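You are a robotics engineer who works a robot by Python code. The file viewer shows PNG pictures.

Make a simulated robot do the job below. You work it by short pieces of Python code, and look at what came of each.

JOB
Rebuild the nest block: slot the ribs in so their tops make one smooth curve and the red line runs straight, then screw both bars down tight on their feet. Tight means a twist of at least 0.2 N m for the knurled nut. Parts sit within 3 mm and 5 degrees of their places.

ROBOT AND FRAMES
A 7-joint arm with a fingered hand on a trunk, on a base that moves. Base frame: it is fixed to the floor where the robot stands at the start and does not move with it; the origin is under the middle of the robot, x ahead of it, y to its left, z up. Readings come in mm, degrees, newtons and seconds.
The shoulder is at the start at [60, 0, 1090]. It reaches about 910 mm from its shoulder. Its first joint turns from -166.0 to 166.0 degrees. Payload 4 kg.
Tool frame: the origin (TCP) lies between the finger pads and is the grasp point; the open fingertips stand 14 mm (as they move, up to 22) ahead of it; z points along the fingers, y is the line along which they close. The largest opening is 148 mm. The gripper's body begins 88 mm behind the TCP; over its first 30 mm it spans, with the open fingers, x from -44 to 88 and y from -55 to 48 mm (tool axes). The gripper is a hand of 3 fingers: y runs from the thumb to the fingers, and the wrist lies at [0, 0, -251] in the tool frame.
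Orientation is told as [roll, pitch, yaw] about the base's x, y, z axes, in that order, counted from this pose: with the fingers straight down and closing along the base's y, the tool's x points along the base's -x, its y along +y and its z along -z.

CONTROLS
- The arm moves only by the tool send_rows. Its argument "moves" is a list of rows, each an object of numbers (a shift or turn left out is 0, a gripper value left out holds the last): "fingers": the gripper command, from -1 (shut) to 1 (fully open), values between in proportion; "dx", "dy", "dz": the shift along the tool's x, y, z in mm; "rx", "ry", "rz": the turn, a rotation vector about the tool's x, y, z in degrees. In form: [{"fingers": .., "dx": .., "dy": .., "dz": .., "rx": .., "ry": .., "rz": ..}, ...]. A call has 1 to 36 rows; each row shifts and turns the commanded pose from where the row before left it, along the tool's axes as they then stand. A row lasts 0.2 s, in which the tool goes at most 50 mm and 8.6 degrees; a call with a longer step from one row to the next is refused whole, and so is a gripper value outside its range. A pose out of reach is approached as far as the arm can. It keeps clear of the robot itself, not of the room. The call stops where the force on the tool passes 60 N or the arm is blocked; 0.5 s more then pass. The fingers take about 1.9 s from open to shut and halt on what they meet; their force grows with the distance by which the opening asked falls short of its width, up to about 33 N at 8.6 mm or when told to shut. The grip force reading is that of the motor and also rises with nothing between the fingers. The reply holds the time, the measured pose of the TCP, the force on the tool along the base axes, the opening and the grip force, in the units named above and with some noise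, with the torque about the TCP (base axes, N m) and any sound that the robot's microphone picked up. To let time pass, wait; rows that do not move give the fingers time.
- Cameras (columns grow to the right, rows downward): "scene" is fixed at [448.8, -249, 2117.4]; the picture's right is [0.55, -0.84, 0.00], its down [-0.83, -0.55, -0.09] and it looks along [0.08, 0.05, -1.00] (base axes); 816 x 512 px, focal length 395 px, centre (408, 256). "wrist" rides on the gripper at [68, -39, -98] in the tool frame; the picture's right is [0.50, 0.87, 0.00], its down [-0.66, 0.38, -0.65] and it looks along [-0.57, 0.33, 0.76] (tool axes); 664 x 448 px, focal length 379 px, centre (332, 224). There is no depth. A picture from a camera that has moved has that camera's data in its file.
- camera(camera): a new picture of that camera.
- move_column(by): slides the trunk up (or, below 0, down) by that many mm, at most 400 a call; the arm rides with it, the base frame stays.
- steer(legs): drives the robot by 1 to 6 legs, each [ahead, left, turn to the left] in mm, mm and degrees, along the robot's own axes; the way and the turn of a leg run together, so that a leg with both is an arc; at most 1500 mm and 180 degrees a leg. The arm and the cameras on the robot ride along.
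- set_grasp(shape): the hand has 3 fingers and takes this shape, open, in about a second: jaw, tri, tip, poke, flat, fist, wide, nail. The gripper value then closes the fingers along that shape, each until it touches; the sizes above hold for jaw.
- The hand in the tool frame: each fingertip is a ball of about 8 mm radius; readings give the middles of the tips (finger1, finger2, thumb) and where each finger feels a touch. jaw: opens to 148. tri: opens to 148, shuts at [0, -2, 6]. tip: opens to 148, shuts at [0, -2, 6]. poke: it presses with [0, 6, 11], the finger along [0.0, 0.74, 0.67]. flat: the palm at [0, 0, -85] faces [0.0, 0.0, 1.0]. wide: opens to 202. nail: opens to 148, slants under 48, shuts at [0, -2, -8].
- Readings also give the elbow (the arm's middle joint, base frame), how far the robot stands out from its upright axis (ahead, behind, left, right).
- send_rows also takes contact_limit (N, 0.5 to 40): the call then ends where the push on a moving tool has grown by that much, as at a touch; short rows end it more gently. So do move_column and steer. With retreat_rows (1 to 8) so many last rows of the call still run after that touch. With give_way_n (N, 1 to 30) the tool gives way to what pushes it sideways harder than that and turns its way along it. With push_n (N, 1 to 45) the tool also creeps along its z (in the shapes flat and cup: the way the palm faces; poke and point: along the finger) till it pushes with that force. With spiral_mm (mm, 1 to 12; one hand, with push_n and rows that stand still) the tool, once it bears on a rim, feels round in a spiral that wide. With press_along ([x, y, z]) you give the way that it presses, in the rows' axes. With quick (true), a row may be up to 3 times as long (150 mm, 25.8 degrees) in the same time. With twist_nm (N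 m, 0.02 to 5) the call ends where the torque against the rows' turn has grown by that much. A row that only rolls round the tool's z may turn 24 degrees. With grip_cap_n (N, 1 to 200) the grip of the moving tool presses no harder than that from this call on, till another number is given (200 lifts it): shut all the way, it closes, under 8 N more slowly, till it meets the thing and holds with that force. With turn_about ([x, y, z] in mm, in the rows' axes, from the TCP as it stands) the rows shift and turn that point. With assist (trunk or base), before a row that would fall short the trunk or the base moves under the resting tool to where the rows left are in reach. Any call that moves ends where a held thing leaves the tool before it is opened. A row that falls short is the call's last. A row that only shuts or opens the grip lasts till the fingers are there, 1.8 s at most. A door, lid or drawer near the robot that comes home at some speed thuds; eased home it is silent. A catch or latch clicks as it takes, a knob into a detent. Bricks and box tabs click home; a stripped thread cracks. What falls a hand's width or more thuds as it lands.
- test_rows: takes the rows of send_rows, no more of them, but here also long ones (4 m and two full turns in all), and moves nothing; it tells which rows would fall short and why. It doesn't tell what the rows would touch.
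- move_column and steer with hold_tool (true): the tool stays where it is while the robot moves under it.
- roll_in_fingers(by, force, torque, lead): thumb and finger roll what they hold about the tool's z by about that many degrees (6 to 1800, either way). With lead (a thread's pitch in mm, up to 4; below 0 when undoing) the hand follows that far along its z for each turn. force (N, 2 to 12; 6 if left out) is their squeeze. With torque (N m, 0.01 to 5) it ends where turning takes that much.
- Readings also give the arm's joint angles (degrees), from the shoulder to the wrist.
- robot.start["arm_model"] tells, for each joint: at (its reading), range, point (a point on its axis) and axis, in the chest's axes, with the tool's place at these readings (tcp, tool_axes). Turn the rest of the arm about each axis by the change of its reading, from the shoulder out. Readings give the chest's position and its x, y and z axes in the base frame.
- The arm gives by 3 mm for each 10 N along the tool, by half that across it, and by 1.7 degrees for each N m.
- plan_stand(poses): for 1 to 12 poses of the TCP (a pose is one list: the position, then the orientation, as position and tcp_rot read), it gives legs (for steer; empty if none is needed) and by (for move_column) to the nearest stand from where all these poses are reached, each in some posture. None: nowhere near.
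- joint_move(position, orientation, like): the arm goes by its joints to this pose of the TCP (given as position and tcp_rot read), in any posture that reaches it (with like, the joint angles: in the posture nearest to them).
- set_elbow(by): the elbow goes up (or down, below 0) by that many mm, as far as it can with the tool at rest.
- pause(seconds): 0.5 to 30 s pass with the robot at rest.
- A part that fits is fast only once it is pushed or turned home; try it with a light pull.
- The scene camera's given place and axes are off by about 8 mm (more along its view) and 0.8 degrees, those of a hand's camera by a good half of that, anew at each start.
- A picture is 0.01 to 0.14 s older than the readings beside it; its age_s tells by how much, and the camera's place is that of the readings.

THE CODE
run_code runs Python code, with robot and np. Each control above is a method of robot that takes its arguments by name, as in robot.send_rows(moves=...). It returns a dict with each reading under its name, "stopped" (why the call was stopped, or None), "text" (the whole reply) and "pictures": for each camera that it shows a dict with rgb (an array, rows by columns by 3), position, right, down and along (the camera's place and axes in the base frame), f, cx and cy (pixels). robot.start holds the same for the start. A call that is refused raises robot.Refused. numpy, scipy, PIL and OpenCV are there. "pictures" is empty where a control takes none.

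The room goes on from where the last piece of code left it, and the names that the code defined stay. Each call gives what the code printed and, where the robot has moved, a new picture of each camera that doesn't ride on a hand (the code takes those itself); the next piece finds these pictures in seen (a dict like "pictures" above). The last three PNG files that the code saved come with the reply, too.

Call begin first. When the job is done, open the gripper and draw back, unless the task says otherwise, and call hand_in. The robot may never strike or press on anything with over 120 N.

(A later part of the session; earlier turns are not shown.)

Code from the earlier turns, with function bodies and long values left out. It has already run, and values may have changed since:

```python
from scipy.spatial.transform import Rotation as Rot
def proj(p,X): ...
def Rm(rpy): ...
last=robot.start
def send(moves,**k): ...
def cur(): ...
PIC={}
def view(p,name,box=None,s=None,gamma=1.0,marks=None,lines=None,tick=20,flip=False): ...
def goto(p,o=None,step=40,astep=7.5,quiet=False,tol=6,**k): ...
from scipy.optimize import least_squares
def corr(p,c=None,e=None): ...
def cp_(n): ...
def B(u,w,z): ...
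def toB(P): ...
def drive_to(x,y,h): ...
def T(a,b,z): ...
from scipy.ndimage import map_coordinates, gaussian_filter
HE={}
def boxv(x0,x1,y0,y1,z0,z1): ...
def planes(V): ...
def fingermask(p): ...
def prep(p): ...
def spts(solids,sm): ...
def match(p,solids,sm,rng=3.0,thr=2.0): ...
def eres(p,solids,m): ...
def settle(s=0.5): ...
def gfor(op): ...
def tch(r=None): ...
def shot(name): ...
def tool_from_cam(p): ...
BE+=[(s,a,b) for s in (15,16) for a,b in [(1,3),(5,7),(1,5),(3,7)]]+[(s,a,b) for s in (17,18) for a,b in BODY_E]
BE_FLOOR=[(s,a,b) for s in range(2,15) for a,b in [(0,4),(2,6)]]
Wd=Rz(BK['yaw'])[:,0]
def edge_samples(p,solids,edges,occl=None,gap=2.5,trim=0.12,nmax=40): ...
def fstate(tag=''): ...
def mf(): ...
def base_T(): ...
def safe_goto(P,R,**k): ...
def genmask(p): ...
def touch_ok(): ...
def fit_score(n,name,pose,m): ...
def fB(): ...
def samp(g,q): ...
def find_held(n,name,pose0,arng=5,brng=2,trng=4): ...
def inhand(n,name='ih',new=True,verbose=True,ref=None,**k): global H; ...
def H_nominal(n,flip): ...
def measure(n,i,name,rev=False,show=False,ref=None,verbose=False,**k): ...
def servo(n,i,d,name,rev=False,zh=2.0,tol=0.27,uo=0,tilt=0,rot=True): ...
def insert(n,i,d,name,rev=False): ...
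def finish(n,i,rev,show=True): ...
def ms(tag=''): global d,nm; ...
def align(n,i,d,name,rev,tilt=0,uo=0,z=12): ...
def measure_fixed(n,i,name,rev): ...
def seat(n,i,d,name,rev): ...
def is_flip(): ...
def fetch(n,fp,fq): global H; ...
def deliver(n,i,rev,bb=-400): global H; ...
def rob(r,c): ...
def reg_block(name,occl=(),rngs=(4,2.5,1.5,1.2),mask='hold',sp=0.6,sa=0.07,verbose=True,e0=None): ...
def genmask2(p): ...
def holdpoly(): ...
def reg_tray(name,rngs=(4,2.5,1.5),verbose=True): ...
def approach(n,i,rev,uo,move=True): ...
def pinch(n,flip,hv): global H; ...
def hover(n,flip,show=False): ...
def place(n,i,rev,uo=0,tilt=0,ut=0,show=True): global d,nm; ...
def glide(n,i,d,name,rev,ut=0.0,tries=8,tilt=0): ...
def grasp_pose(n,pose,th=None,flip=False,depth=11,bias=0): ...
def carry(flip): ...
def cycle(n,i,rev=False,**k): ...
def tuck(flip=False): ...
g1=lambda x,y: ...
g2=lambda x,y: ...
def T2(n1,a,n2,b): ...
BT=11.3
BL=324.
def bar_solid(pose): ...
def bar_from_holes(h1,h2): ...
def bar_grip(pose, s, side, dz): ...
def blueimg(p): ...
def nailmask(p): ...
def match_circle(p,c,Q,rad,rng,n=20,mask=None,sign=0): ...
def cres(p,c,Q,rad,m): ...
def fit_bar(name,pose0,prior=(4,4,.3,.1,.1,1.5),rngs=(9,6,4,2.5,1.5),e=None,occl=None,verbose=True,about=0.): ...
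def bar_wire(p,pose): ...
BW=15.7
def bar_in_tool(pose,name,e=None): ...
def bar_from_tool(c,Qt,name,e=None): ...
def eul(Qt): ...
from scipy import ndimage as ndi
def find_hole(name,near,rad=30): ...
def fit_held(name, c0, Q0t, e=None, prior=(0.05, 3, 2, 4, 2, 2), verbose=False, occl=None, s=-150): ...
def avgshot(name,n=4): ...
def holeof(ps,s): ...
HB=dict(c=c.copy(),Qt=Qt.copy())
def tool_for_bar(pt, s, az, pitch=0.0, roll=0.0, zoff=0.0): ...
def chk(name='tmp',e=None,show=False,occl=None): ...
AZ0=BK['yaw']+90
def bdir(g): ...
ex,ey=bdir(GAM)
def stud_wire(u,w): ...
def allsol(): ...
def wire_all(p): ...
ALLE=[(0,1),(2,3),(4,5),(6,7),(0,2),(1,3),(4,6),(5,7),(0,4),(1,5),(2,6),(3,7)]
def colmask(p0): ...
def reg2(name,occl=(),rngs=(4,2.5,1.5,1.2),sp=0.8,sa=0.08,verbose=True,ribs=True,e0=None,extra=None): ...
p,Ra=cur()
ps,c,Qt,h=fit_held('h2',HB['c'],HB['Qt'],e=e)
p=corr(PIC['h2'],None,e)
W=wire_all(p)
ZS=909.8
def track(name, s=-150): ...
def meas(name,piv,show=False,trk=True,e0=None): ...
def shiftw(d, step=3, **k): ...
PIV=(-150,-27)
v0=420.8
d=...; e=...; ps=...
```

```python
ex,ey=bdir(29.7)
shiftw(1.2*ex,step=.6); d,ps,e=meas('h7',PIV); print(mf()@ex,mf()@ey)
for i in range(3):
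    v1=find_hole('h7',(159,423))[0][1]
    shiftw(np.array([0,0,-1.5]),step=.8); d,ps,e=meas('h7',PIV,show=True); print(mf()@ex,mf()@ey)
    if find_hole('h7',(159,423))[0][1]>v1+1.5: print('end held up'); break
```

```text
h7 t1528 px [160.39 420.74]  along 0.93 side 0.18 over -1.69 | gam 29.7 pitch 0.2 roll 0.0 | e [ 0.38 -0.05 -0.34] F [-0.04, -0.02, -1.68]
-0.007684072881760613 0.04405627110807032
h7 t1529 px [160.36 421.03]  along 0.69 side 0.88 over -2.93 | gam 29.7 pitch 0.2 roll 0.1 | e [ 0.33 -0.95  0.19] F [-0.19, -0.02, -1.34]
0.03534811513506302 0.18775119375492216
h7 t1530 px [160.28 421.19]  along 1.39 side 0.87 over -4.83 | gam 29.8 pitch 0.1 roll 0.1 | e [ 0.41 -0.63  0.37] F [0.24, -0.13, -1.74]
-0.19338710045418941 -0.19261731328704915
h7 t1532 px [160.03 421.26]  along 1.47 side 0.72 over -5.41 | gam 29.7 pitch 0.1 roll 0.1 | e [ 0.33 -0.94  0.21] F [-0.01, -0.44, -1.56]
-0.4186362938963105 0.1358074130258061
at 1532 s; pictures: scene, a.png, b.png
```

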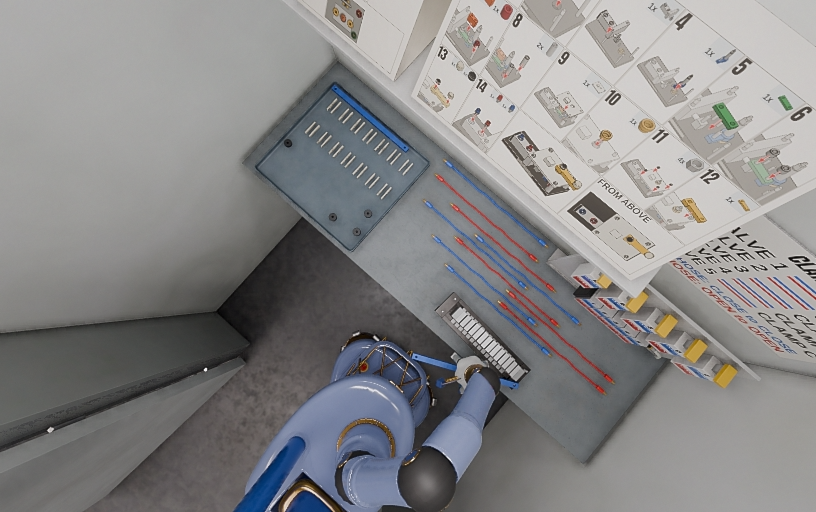

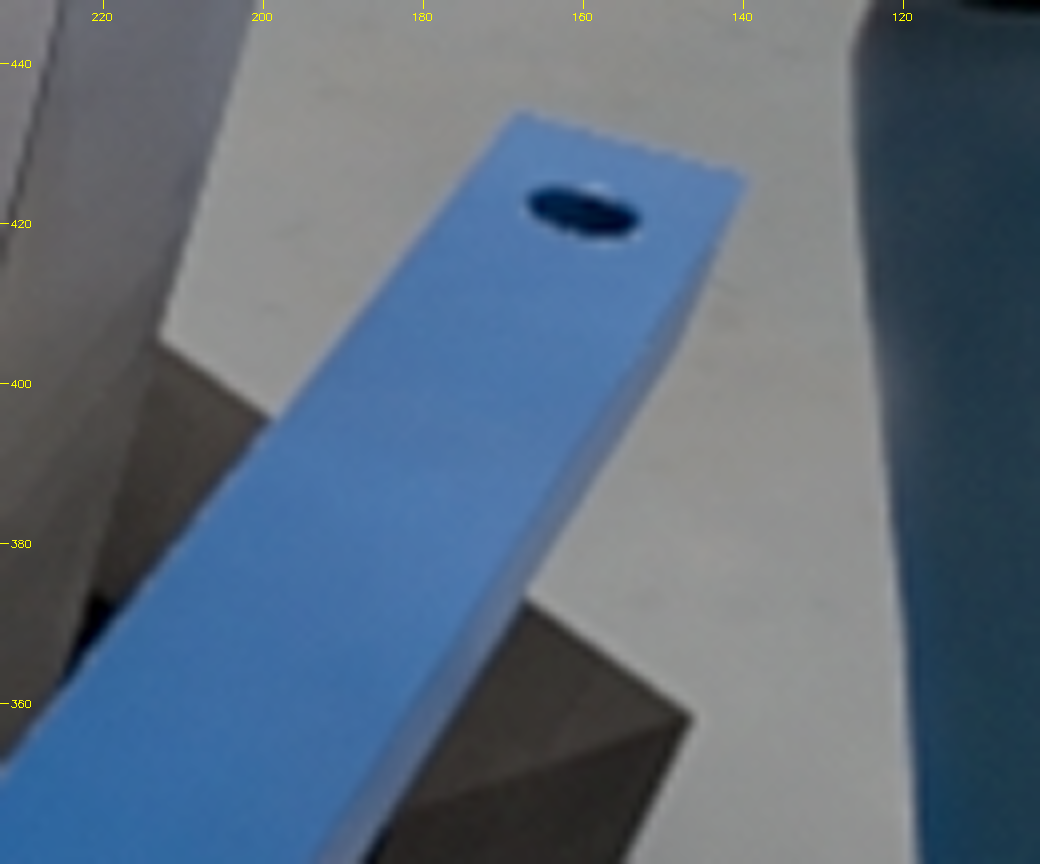

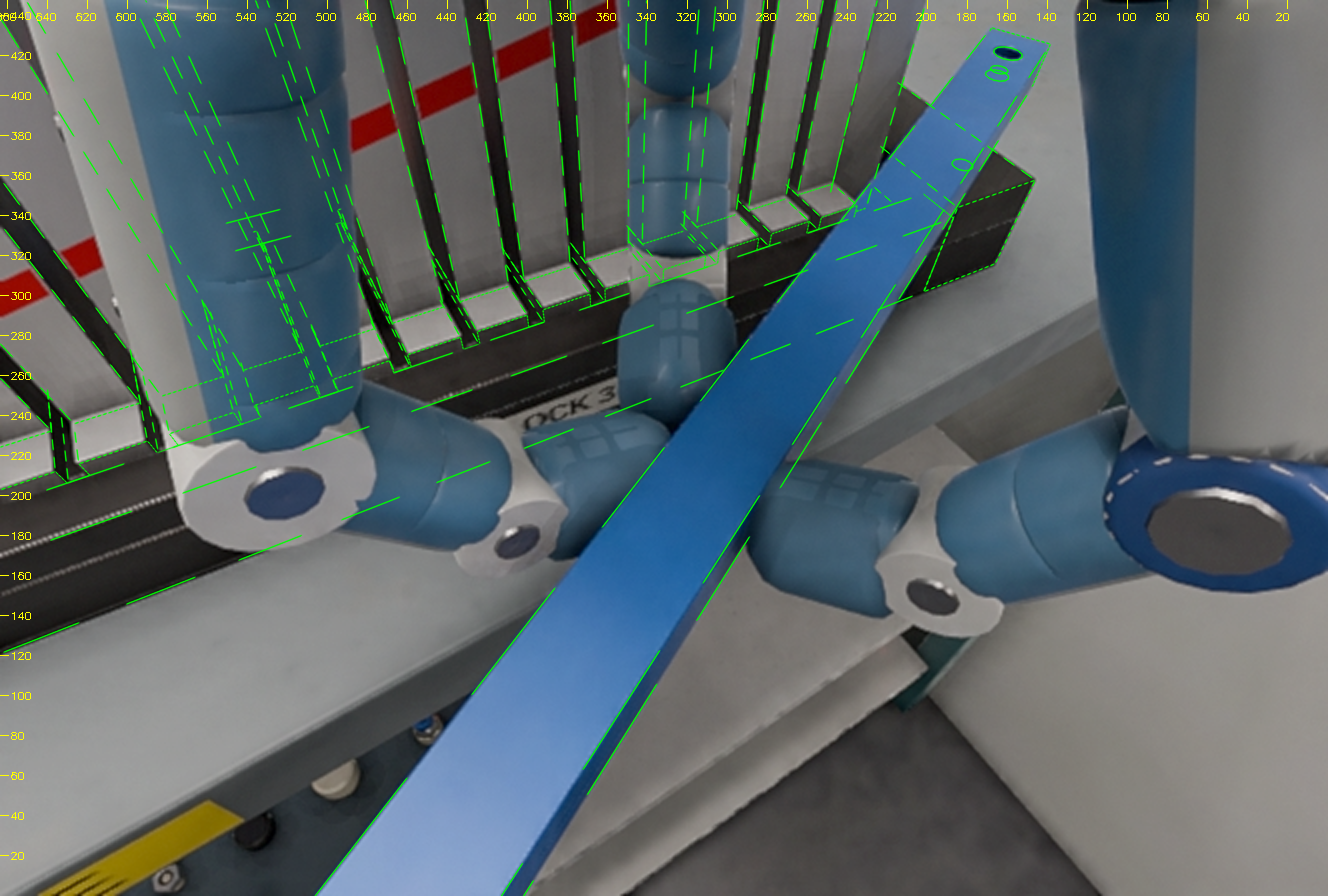

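```python
def track_end(name,s=-1):
    P,R=tool_from_cam(PIC[name]); p=cp_(name); prep(PIC[name]); pb=dict(p); pb['g']=[blueimg(PIC[name])*3]*3; pb['mask']=np.zeros((448,664),bool)
    def Qf(x): return Rot.from_euler('xyz',[HB['roll'],x[0],x[1]],degrees=True).as_matrix()@np.diag([1,-1,-1.])
    def S(x): return [(boxv(-BL/2,-BL/2+70,-BW/2,BW/2,-BT,0)@Qf(x).T+HB['c'])@R.T+P]
    x=eul(HB['Qt'])[1:]; o=np.array(p['position'])
    for rng in (8,4,2):
        S0=S(x); N,D=planes(S0[0]); fs=N@o-D
        E=[(0,a,b) for a,b in [(0,4),(1,5),(2,6),(3,7),(0,1),(2,3),(0,2),(1,3)] if (fs[HE[tuple(sorted((a,b)))]]>0).sum()==1]
        sm=np.array([(0,a,b,t) for _,a,b in E for t in np.linspace(.08,.92,14)])
        q=proj(p,spts(S0,sm)[0]); sm=sm[(q[:,1]<444)&(q[:,0]>4)]
        m=match(pb,S0,sm,rng,thr=3)
        x=least_squares(lambda x:rob(eres(p,S(x),m),max(.7,rng/2)),x).x
    HB['Qt']=Qf(x); return (np.array(x),0)
track0=track
track=track_end
d,ps,e=meas('h8',PIV)
for i in range(7):
    fa=mf()@ex
    cor=-(d@ex-1.0)*.5*ex-(d@ey-.4)*.5*ey
    if abs(fa)>.6: cor=np.clip(fa*.4,-.8,.8)*ex
    pit0=eul(HB['Qt'])[1]
    shiftw(cor+np.array([0,0,-2.5]),step=1.3); d,ps,e=meas('h8',PIV,show=True)
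    if eul(HB['Qt'])[1]<-3.2: print('end held up'); break
```

```text
h8 t1532 px [-1.74  1.05]  along 1.48 side 0.45 over -5.52 | gam 29.8 pitch 0.2 roll 0.1 | e [ 0.33 -0.94  0.21] F [-0.01, -0.44, -1.56]
h8 t1533 px [-1.73  1.05]  along 1.81 side 0.50 over -8.99 | gam 29.9 pitch 0.1 roll 0.1 | e [ 0.12 -0.89  0.74] F [-0.34, -0.48, -1.67]
h8 t1534 px [-1.76  1.05]  along 1.04 side 0.20 over -11.07 | gam 29.9 pitch 0.1 roll 0.1 | e [ 0.83 -0.28 -0.12] F [-0.07, -0.41, -1.68]
h8 t1535 px [-1.76  1.04]  along 1.07 side -0.01 over -13.15 | gam 29.9 pitch 0.0 roll 0.0 | e [ 0.44 -0.69  0.62] F [-0.27, -0.15, -1.69]
h8 t1536 px [-1.75  1.03]  along 0.68 side 0.05 over -15.98 | gam 29.7 pitch 0.1 roll 0.0 | e [ 0.38 -1.73  0.22] F [-0.22, 0.16, -1.88]
h8 t1537 px [-1.74  1.04]  along 0.60 side -0.23 over -18.96 | gam 29.8 pitch 0.2 roll -0.0 | e [-0.03 -0.78 -0.08] F [0.15, 0.07, -1.5]
h8 t1538 px [-1.75  0.85]  along 0.46 side 0.51 over -21.12 | gam 30.0 pitch 0.2 roll 0.0 | e [0.44 0.54 0.26] F [-0.14, 0.05, -1.72]
h8 t1539 px [-1.29  0.4 ]  along 0.40 side 0.29 over -25.36 | gam 30.5 pitch 0.7 roll 0.1 | e [0.82 0.34 0.4 ] F [0.12, 0.05, -1.71]
at 1539 s; pictures: scene, a.png, b.png
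```

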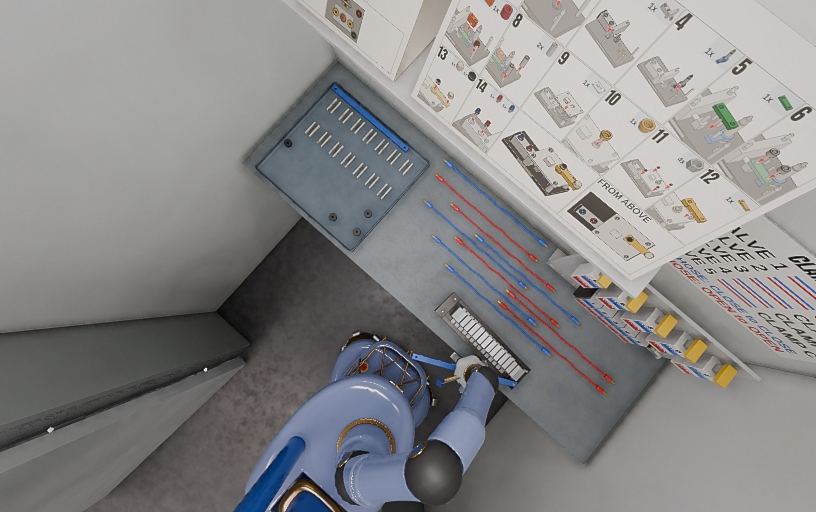

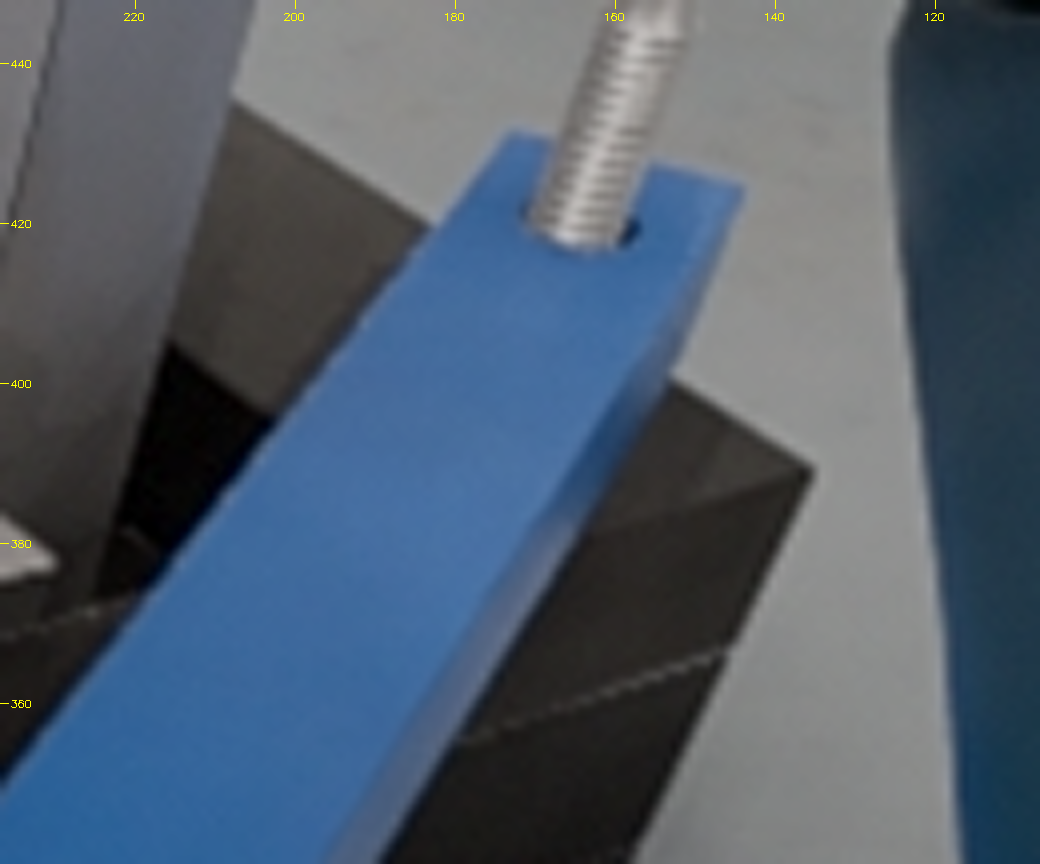

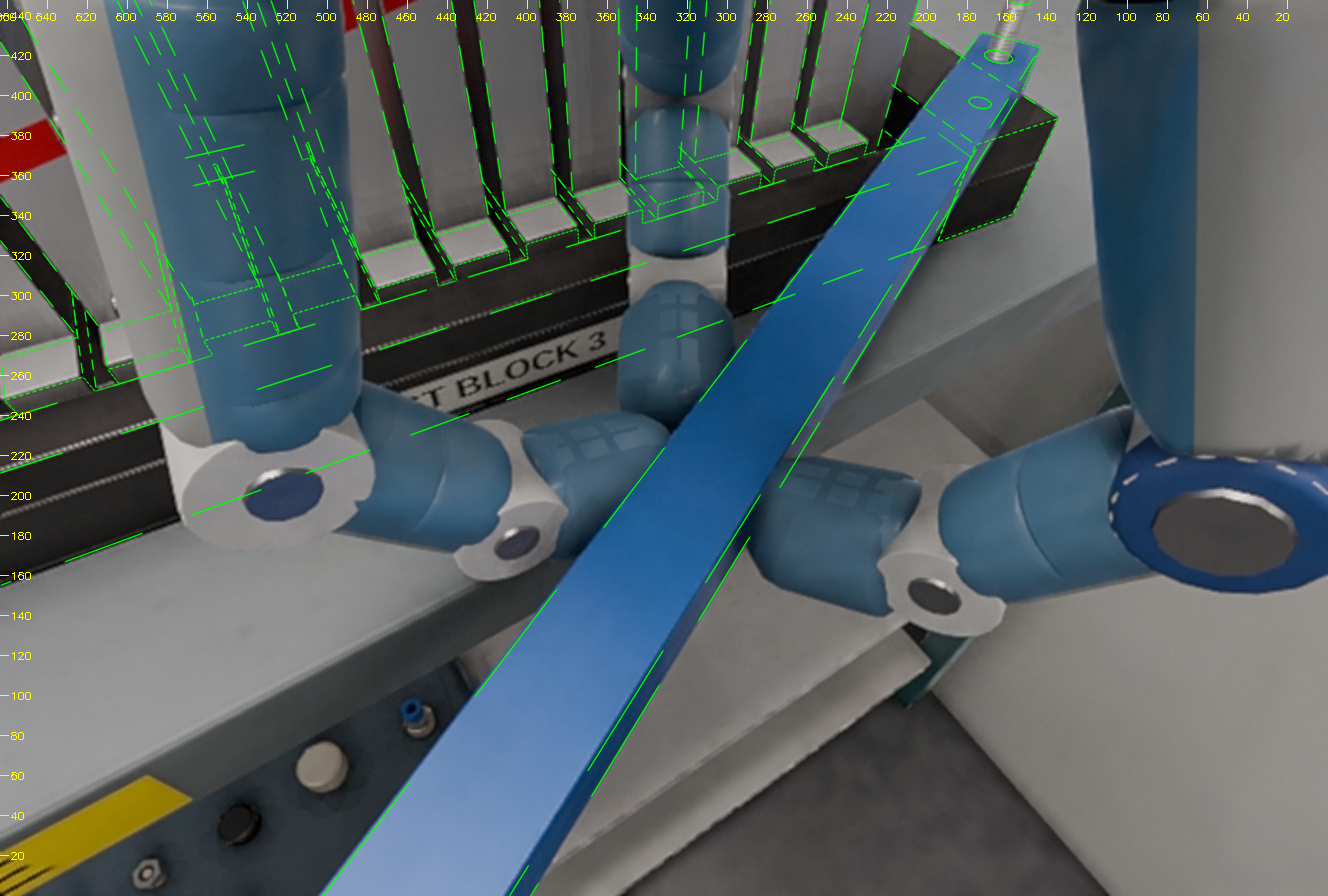

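```python
def rot_about(pt_tool,axis_w,ang,astep=.5,still=3,**k):
    _,Ra=cur(); n=max(1,int(np.ceil(abs(ang)/astep))); rv=Ra.T@np.array(axis_w,float)*ang/n
    return send([dict(rx=float(rv[0]),ry=float(rv[1]),rz=float(rv[2]))]*n+[{}]*still,turn_about=[float(v) for v in pt_tool],**k)
ex,ey=bdir(30.3)
ptl=HB['c']+HB['Qt']@np.array([-133,0,-BT])
for i in range(9):
    rot_about(ptl,ey,1.0,still=4)
    d,ps,e=meas('h9',PIV,show=True); print('   F',mf()@ex,mf()@ey,mf()[2],last['opening'])
    if mf()[2]>-.4 or abs(mf()@ex)>2.5: break
```

```text
h9 t1540 px [-1.39  0.45]  along 0.31 side 0.18 over -25.41 | gam 30.0 pitch -0.6 roll 0.1 | e [ 0.63 -0.66  1.12] F [-0.16, -0.23, -1.36]
   F -0.17212563517674281 0.22107185645170407 -1.36 14.9
h9 t1542 px [-1.06  0.23]  along 1.20 side -0.18 over -25.52 | gam 30.2 pitch -1.0 roll -0.2 | e [0.82 0.23 1.36] F [-0.03, -0.29, -1.53]
   F -0.26801683114623465 0.11474745409956048 -1.53 14.6
h9 t1543 px [-0.63  0.33]  along 1.14 side -0.24 over -25.32 | gam 30.1 pitch -1.6 roll 0.0 | e [-0.55 -1.46  1.67] F [0.01, -0.69, -1.51]
   F -0.6618565032913801 0.1953099307534241 -1.51 14.5
h9 t1544 px [-0.54  0.27]  along 0.66 side -0.39 over -24.71 | gam 30.1 pitch -2.6 roll 0.3 | e [0.91 0.38 1.6 ] F [0.15, 0.21, -1.92]
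   F 0.1559964172289423 -0.2055848190206022 -1.92 14.5
h9 t1546 px [0.13 0.3 ]  along 0.27 side 0.32 over -26.18 | gam 30.0 pitch -3.1 roll -0.2 | e [ 0.08 -0.07  0.75] F [-0.09, -0.28, -1.52]
   F -0.24065390818361024 0.1690730507087233 -1.52 15.1
h9 t1547 px [0.2  0.41]  along 0.54 side 0.48 over -25.84 | gam 30.0 pitch -4.0 roll -0.1 | e [-0.05 -1.11  0.17] F [0.55, -2.19, -1.53]
   F -2.254545157768021 0.1250045262571302 -1.53 15.1
h9 t1548 px [0.36 0.52]  along 0.46 side 0.41 over -25.87 | gam 30.1 pitch -4.9 roll 0.1 | e [ 0.88 -0.09  1.45] F [1.17, -3.47, -1.12]
   F -3.6609055006702147 -0.08701100598526225 -1.12 15.2
at 1548 s; pictures: scene, a.png, b.png
```

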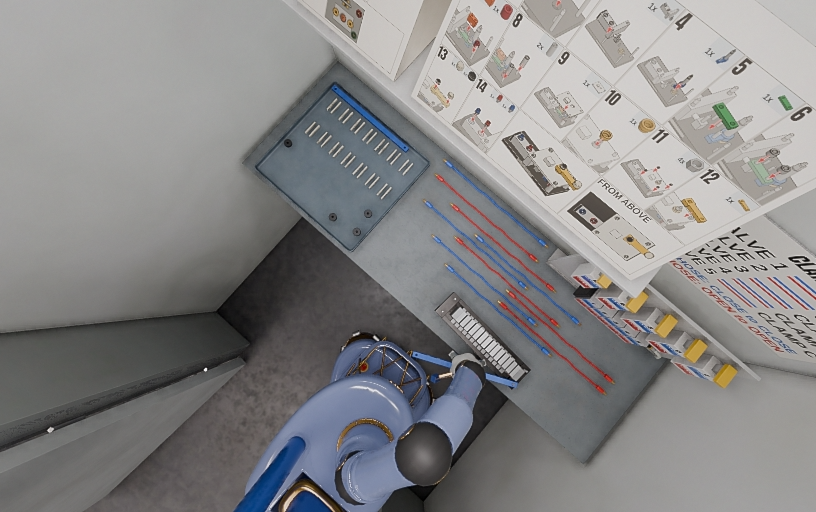

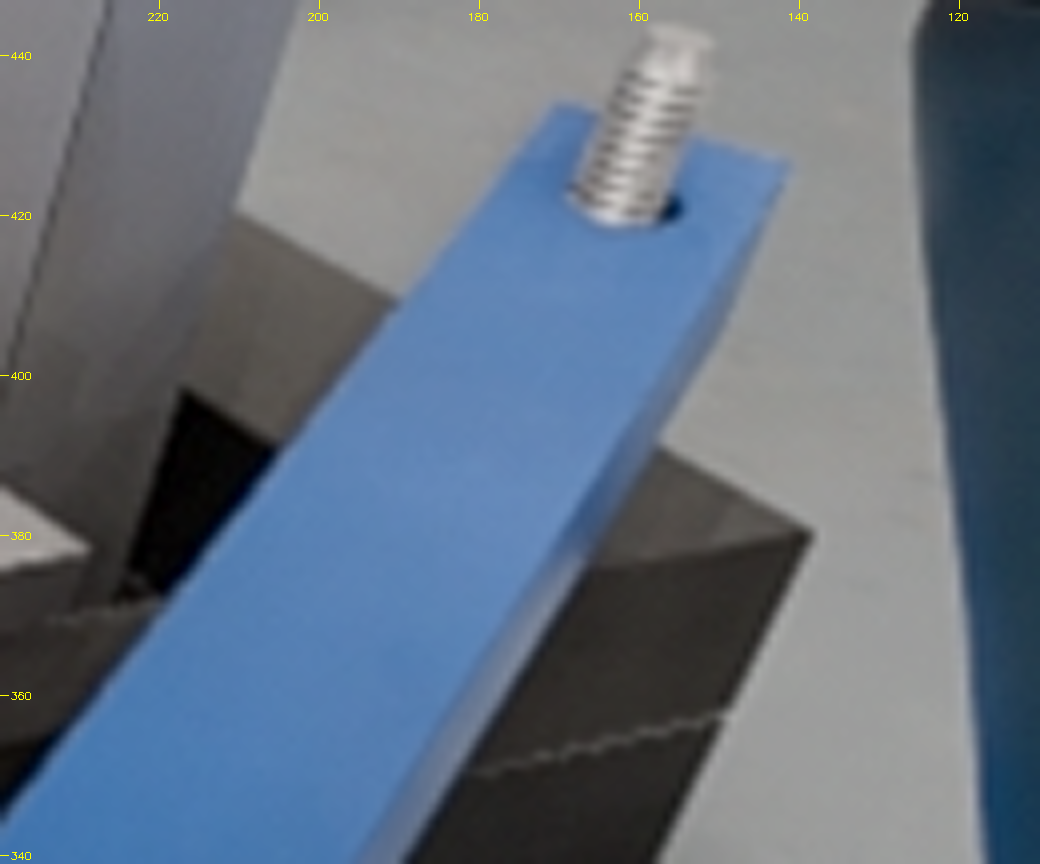

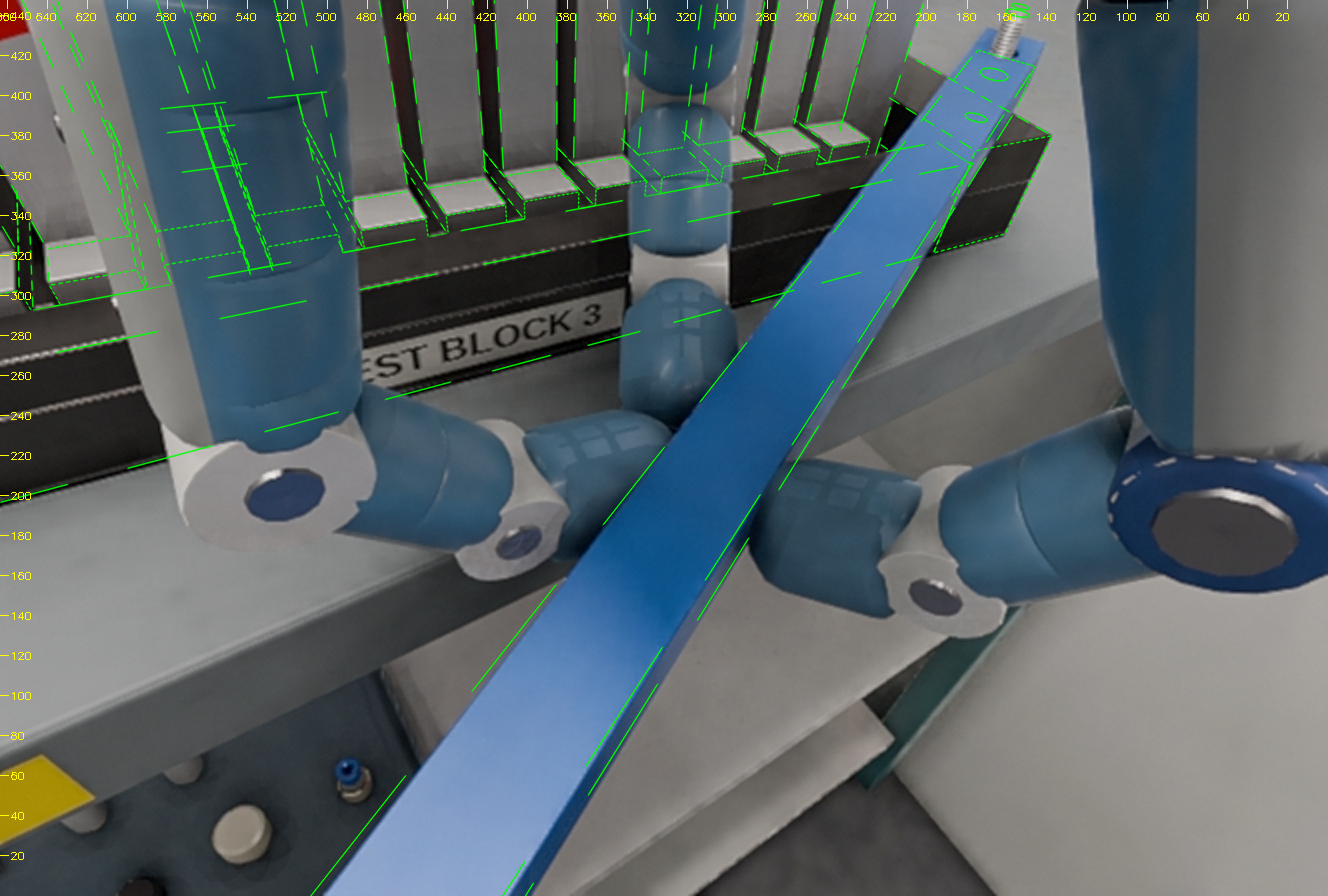

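```python
def set_px(name,px):
    P,R=tool_from_cam(PIC[name]); p=cp_(name)
    Qf=lambda x:Rot.from_euler('xyz',[HB['roll'],x[0],x[1]],degrees=True).as_matrix()@np.diag([1,-1,-1.])
    x=least_squares(lambda x:proj(p,P+R@(HB['c']+Qf(x)@[-150,0,0]))-px,eul(HB['Qt'])[1:]).x; HB['Qt']=Qf(x); return x
def track_end(name,s=-1):
    P,R=tool_from_cam(PIC[name]); p=cp_(name); prep(PIC[name]); pb=dict(p); pb['g']=[blueimg(PIC[name])*3]*3; pb['mask']=np.zeros((448,664),bool)
    def Qf(x): return Rot.from_euler('xyz',[HB['roll'],x[0],x[1]],degrees=True).as_matrix()@np.diag([1,-1,-1.])
    def S(x): return [(boxv(-BL/2,-BL/2+40,-BW/2,BW/2,-BT,0)@Qf(x).T+HB['c'])@R.T+P]
    x=eul(HB['Qt'])[1:]; o=np.array(p['position'])
    for rng in (8,4,2):
        S0=S(x); N,D=planes(S0[0]); fs=N@o-D; sm=[]
        for a,b in [(0,4),(1,5),(2,6),(3,7),(1,3)]:
            if (fs[HE[tuple(sorted((a,b)))]]>0).sum()==1:
                sm+=[(0,a,b,t) for t in (np.linspace(.08,.92,10) if b>3 else np.r_[np.linspace(.07,.17,8),np.linspace(.72,.93,14)])]
        sm=np.array(sm); q=proj(p,spts(S0,sm)[0]); sm=sm[(q[:,1]<444)&(q[:,0]>4)]
        m=match(pb,S0,sm,rng,thr=3)
        x=least_squares(lambda x:rob(eres(p,S(x),m),max(.7,rng/2)),x).x
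    HB['Qt']=Qf(x); return (np.array(x),0)
track=track_end
print(boxv(0,1,0,2,0,3))
print(set_px('h9',np.array([161.5,421.3])))
shiftw(-1.5*ex,step=.5); d,ps,e=meas('h10',PIV,show=True); print('   F',mf()@ex,mf()@ey,mf()[2],last['opening']); fstate()
ps2,c2,Q2,h=fit_held('h10',HB['c'],HB['Qt'],e=e,prior=(.05,1,1,3,1,1),s=-150); print(c2,eul(Q2))
```

```text
[[0. 0. 0.]
 [0. 0. 3.]
 [0. 2. 0.]
 [0. 2. 3.]
 [1. 0. 0.]
 [1. 0. 3.]
 [1. 2. 0.]
 [1. 2. 3.]]
[-1.72  0.88]
h10 t1550 px [-1.54  0.81]  along 0.02 side 0.88 over -20.33 | gam 29.7 pitch -6.8 roll 0.1 | e [0.63 0.12 1.14] F [-0.64, 1.93, -1.81]
   F 2.032989438915092 0.03813058168583177 -1.81 15.1
 t 1549.6 op 15.1 gf 7.9 [[5.2, 6.0, -8.0], [-11.8, 7.3, -12.0], [-0.1, -21.4, -8.5]] [-0.64, 1.93, -1.81] ['touch: [[5.0, 1.4, -7.9], [-11.0, -0.5, -6.7], [0.1, -15.5, -7.8]]']
[ -0.65  -7.2  -16.3 ] [-2.78 -1.59  0.72]
at 1550 s; pictures: scene, a.png, b.png
```

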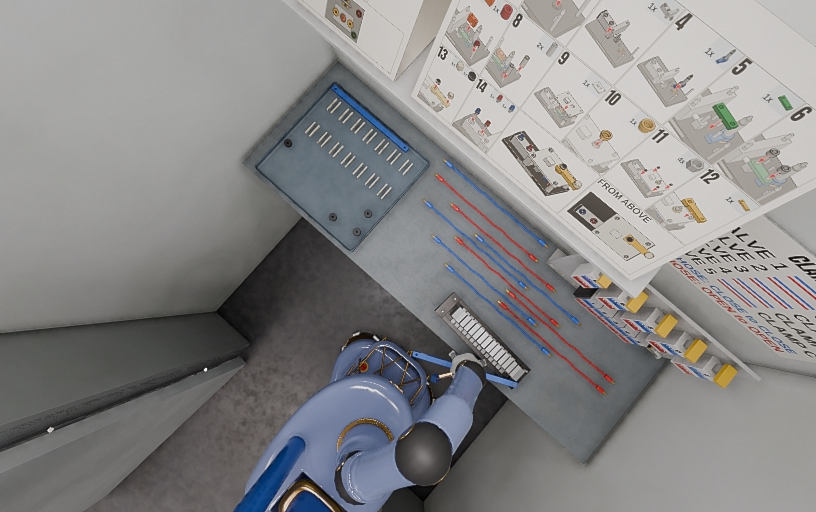

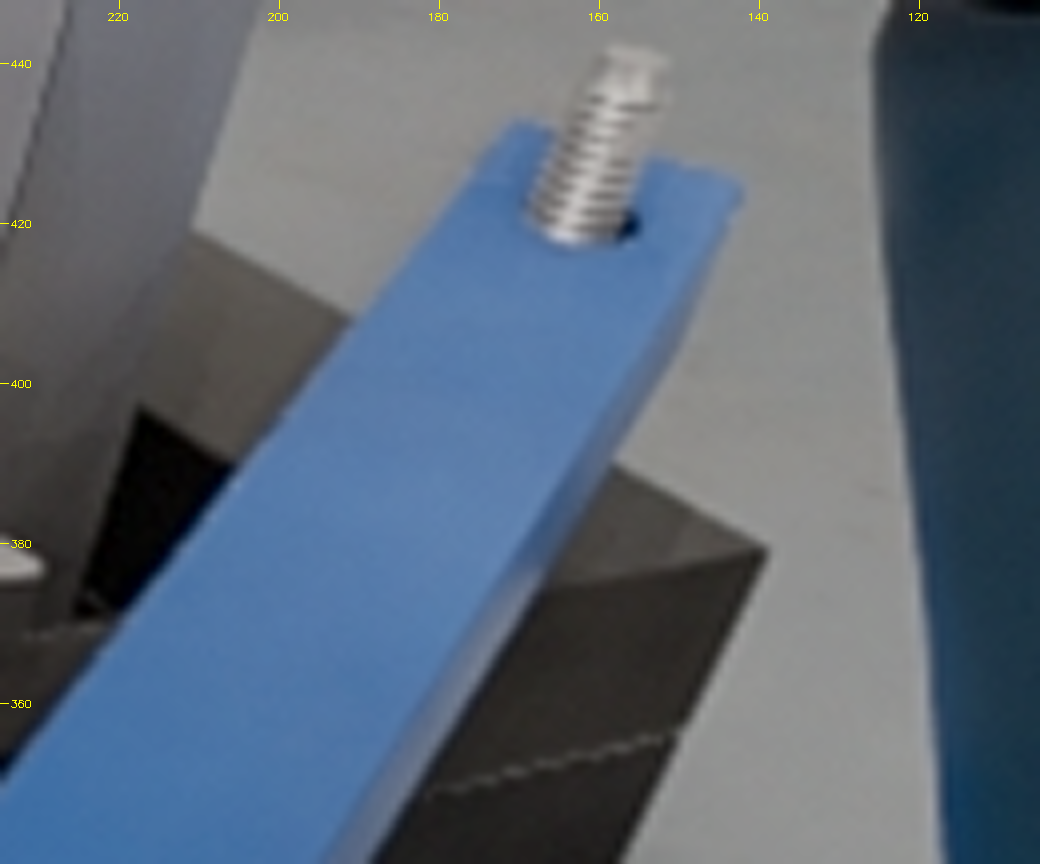

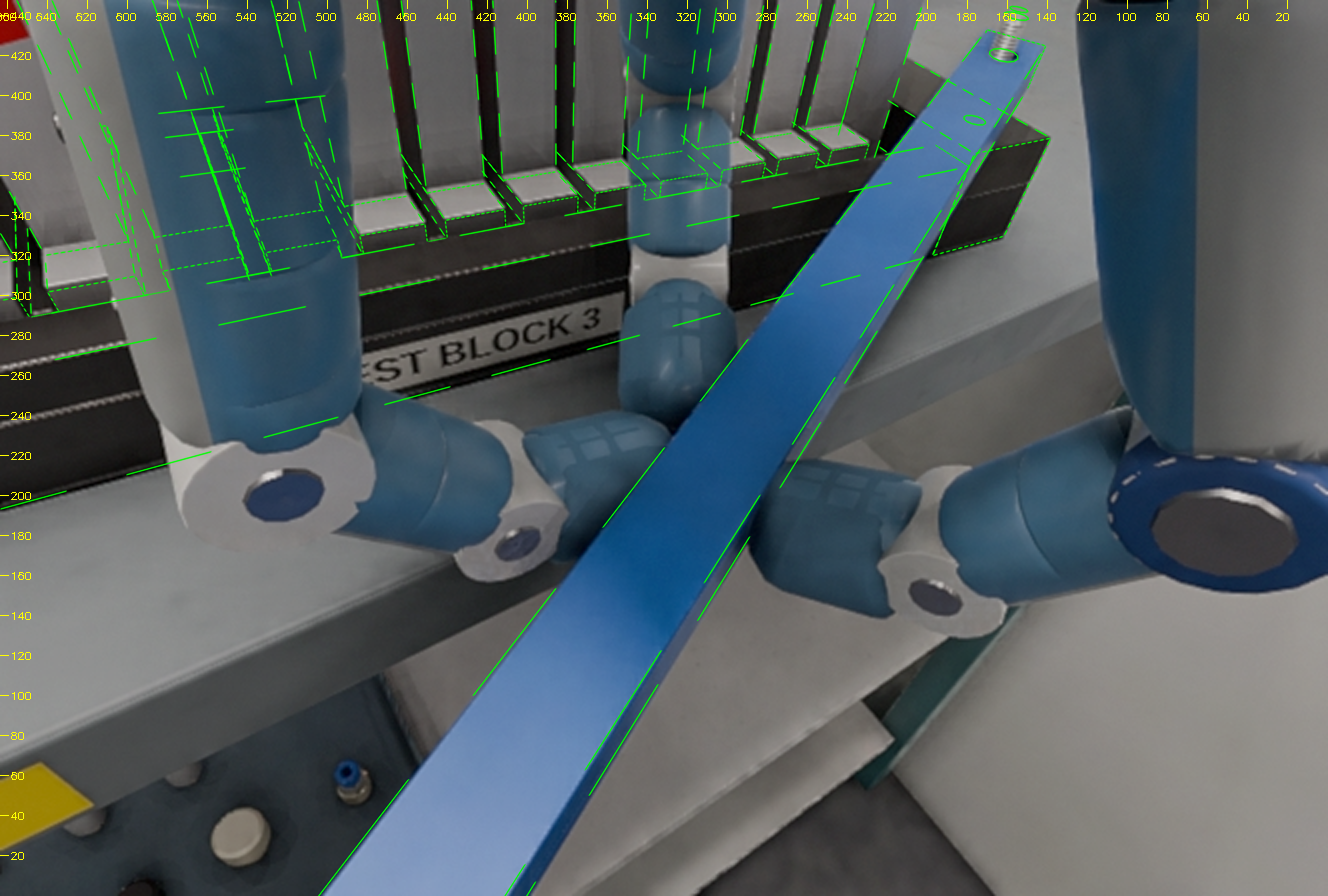

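```python
for i in range(8):
    fa=mf()@ex
    shiftw(np.clip(fa*.2,-.6,.6)*ex+np.array([0,0,-1.0]),step=.6); settle(.5); d,ps,e=meas('h11',PIV,show=True); print('   F',mf()@ex,mf()@ey,mf()[2],last['opening'])
    if mf()[2]>-.2 or abs(mf()@ex)>4: break
```

```text
h11 t1551 px [-1.94  0.9 ]  along 0.08 side 0.88 over -20.42 | gam 29.7 pitch -7.3 roll -0.0 | e [ 1.05 -0.06  1.65] F [0.41, 0.27, -1.16]
   F 0.13609772926608893 -0.47167510861674095 -1.16 15.1
h11 t1553 px [-2.33  0.81]  along 0.08 side 0.91 over -20.55 | gam 29.7 pitch -7.5 roll 0.1 | e [ 0.   -0.5   1.05] F [0.04, -0.35, 1.19]
   F -0.3460941988184426 0.06571761973946036 1.19 15.3
at 1553 s; pictures: scene, a.png, b.png
```

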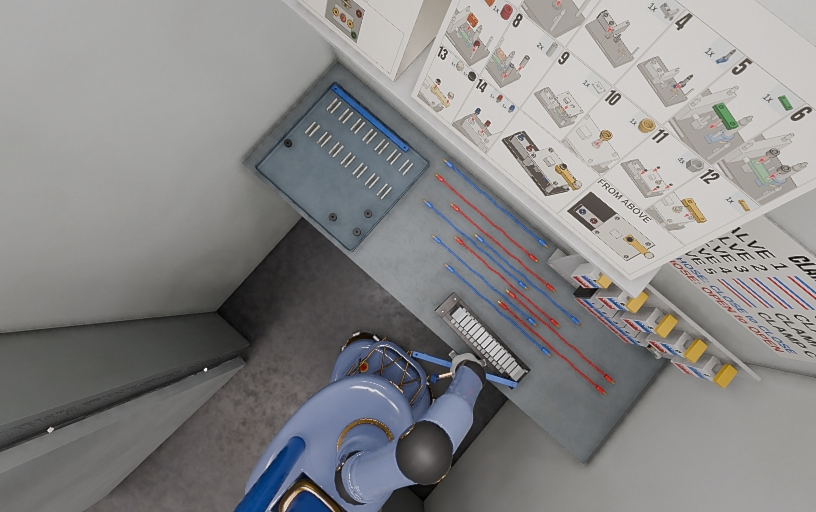

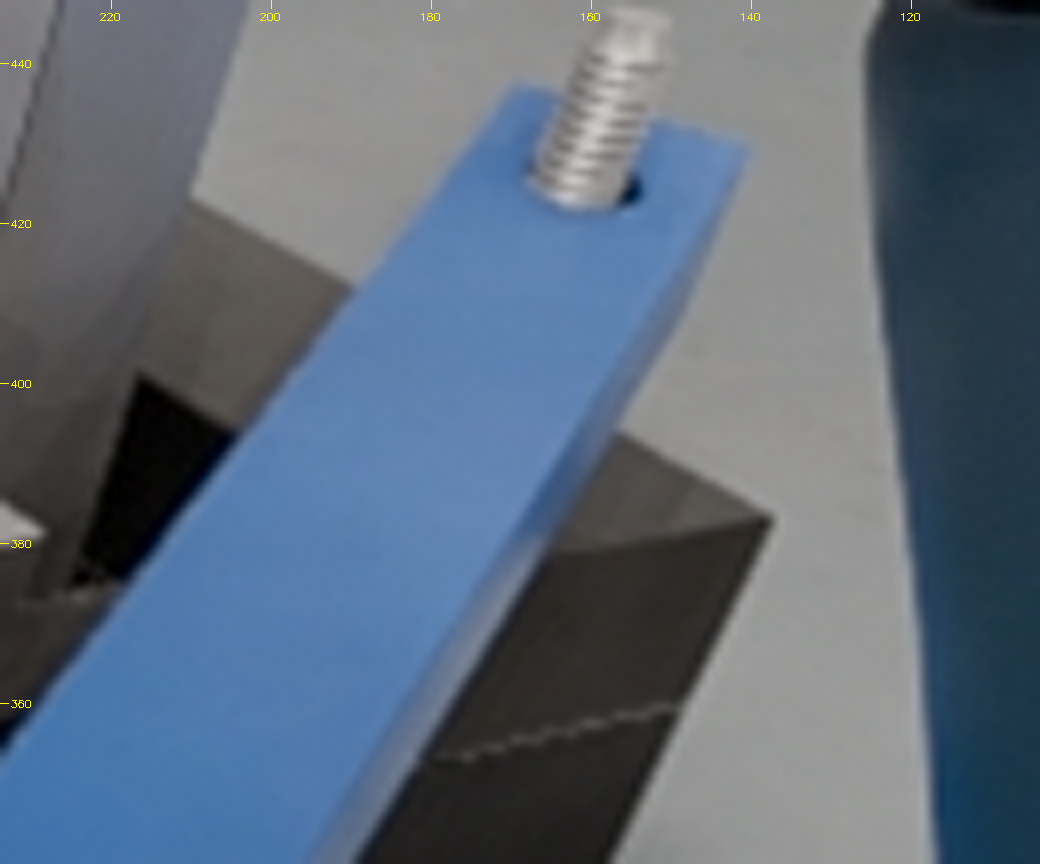

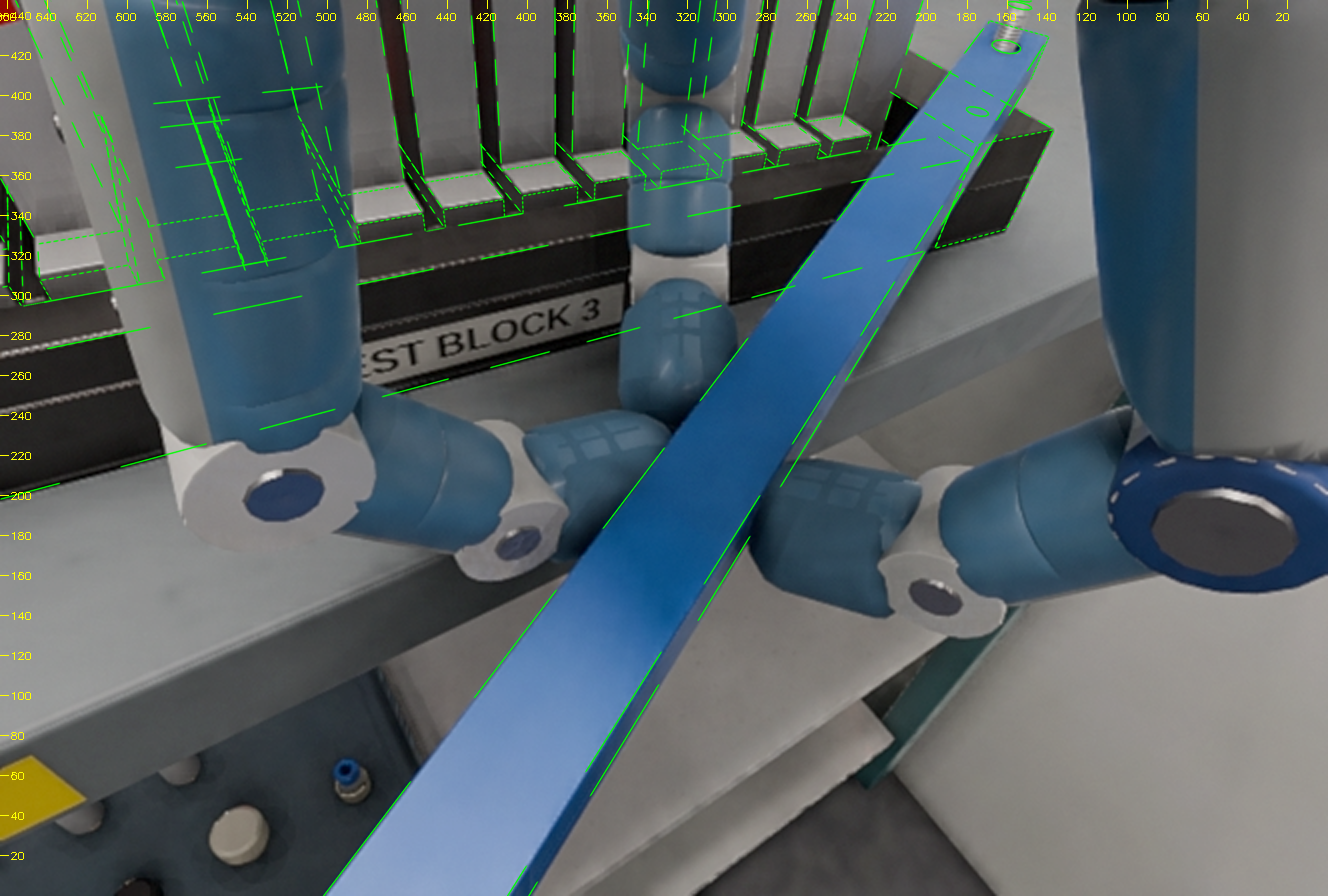

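```python
shiftw(np.array([0,0,.5])); print(mf())
send([{'fingers':gfor(28)}]); settle(1); fstate()
for i in range(5):
    if not tch(): break
    settle(1); fstate()
shot('h12'); settle(2); shot('h13')
for n in ('h12','h13'):
    e,m=reg2(n,verbose=False); ps2,c2,Q2,h=fit_held(n,HB['c'],HB['Qt'],e=e,prior=(.5,2,2,4,1,1)); print(c2,eul(Q2),toB(holeof(ps2,-150)),toB(holeof(ps2,150)))
p=corr(PIC['h13'],None,e); view(p,'a',None,2,flip=True,gamma=.8,lines=bar_wire(p,ps2))
```

```text
[ 0.14 -0.25  1.18]
 t 1556.2 op 27.8 gf 0.1 [[19.2, 10.5, -8.2], [-18.9, 11.3, -8.9], [-0.1, -22.4, -7.4]] [-0.16, 0.02, -0.07] []
[ -0.11  -5.17 -17.19] [-1.96 -2.27  1.5 ] [-148.47  -28.81  900.84] [ 111.58 -173.14  861.51]
[ -0.06  -5.16 -17.16] [-1.95 -2.24  1.5 ] [-148.42  -28.8   900.73] [ 111.63 -173.15  861.57]
at 1558 s; pictures: scene, a.png
```

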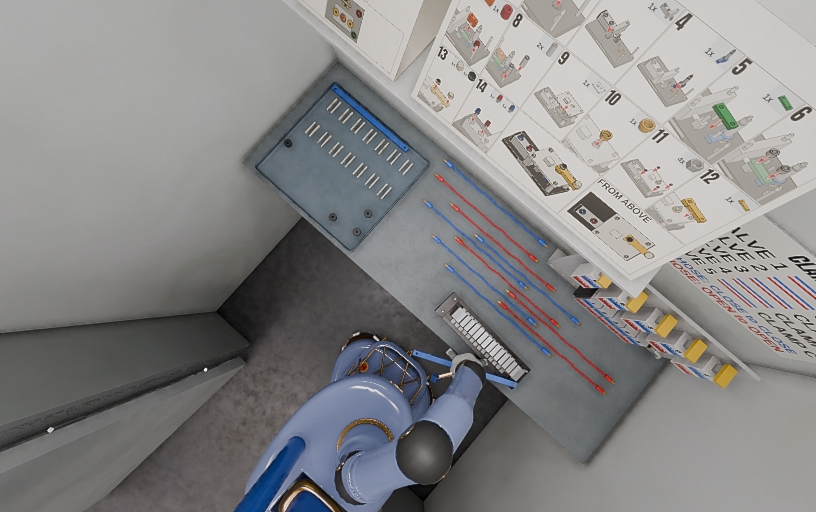

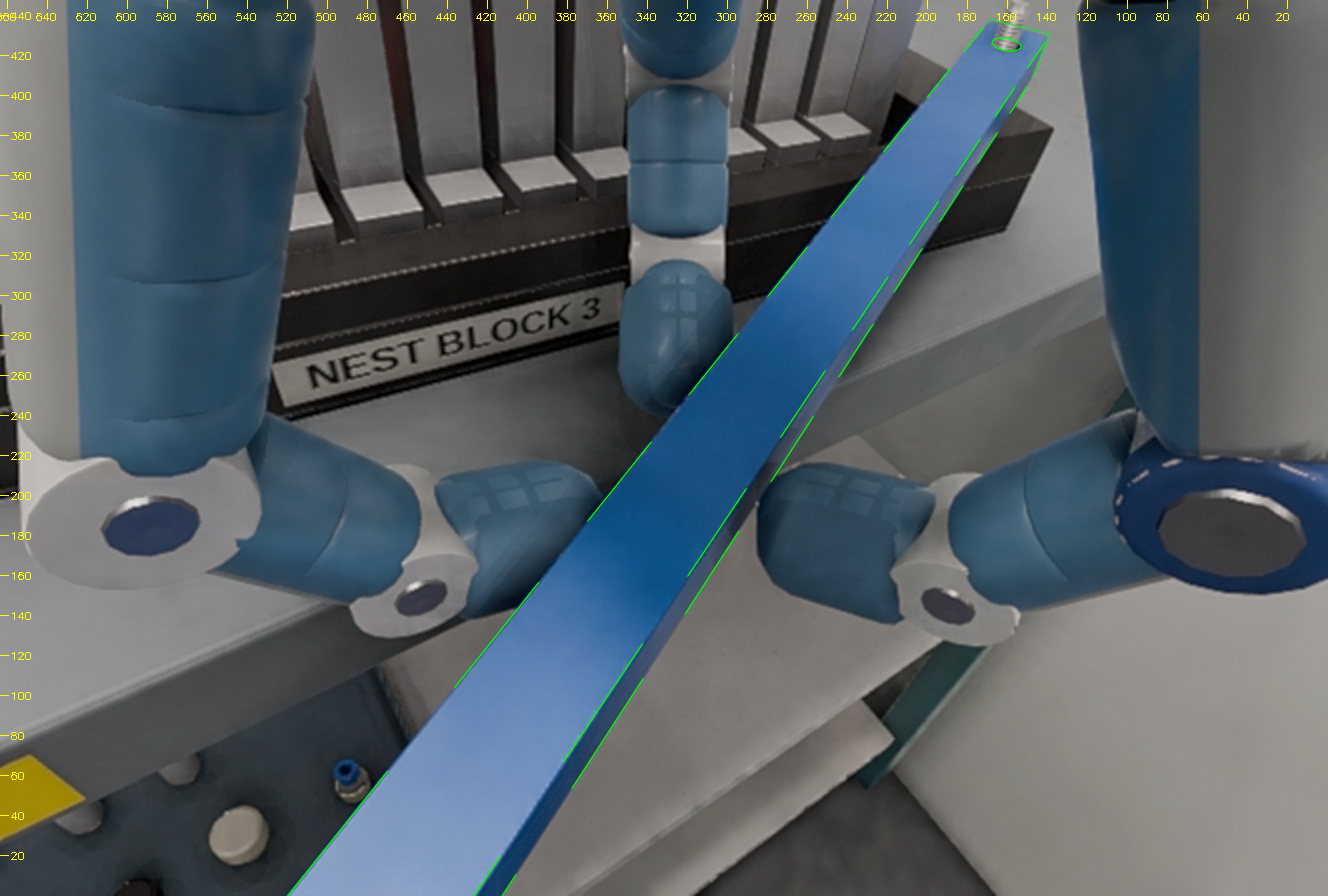

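```python
BAR1=ps2.copy()
send([{'fingers':gfor(40)}]); settle(.5); fstate(); assert not tch()
p,Ra=cur(); goto(p+[0,0,30],Ra,step=6,quiet=True)
p,Ra=cur(); goto(p+[0,0,100]-15*Wd,Ra,step=15,quiet=True)
safe_goto(T(440,-400,1040),Rm([0,0,-100]),quiet=True)
drive_to(*T(30,-90,0)[:2],-7.8); print(base_T())
safe_goto(T(420,-200,1040),Rm([0,0,-175]),quiet=True); print(last['joint angles'])
Qb=Rot.from_rotvec(BAR1[3:],degrees=True); print(Qb.as_euler('ZYX',degrees=True))
safe_goto(T(380,-290,1000),Rm([0,0,106]),quiet=True); settle(.5); print(last['text'])
shot('i0'); p=cp_('i0'); view(p,'a',None,2,flip=True,gamma=.8,lines=bar_wire(p,BAR1))
```

```text
t 1559.5 op 38.6 gf 0.0 [[23.7, 14.4, -8.7], [-24.5, 14.0, -8.4], [0.1, -27.9, -8.2]] [0.1, 0.07, -0.08] []
base [17.2, -88.5, -7.6] None  tcp [440.6, -164.0, 1039.7]
[ 29.05 -85.35   0.  ]
[-6.6, 8.0, -28.0, 123.1, 5.2, 50.0, 52.9]
[106.     7.5    1.36]
t: 1572.3
position: [336.6, -339.6, 999.5]
tcp_rot: [0.0, 0.0, 106.3]
force: [-0.1, 0.3, 0.5]
mean force: [0.04, -0.05, -0.24]
torque: [-0.01, -0.02, 0.01]
opening: 38.7
gripper_force: 0.0
shape: nail
fingertips: [[23.7, 14.4, -8.7], [-24.5, 14.0, -8.4], [0.1, -27.9, -8.2]]
joint angles: [-2.3, 16.1, -42.1, 124.4, 15.4, 44.4, 106.2]
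elbow: [193.5, -133.0, 1455.9]
trunk travel left (down, up): [-576.0, 14.0]
robot x, y, heading: [17.2, -88.9, -7.6]
stands out: [441.0, 338.0, 311.0, 318.0]
chest position: [18.2, -89.0, 1140.3]
chest axes: [[0.9907, -0.136, -0.0001], [0.136, 0.9907, 0.0], [0.0001, 0.0, 1.0]]
at 1572 s; pictures: scene, a.png
```

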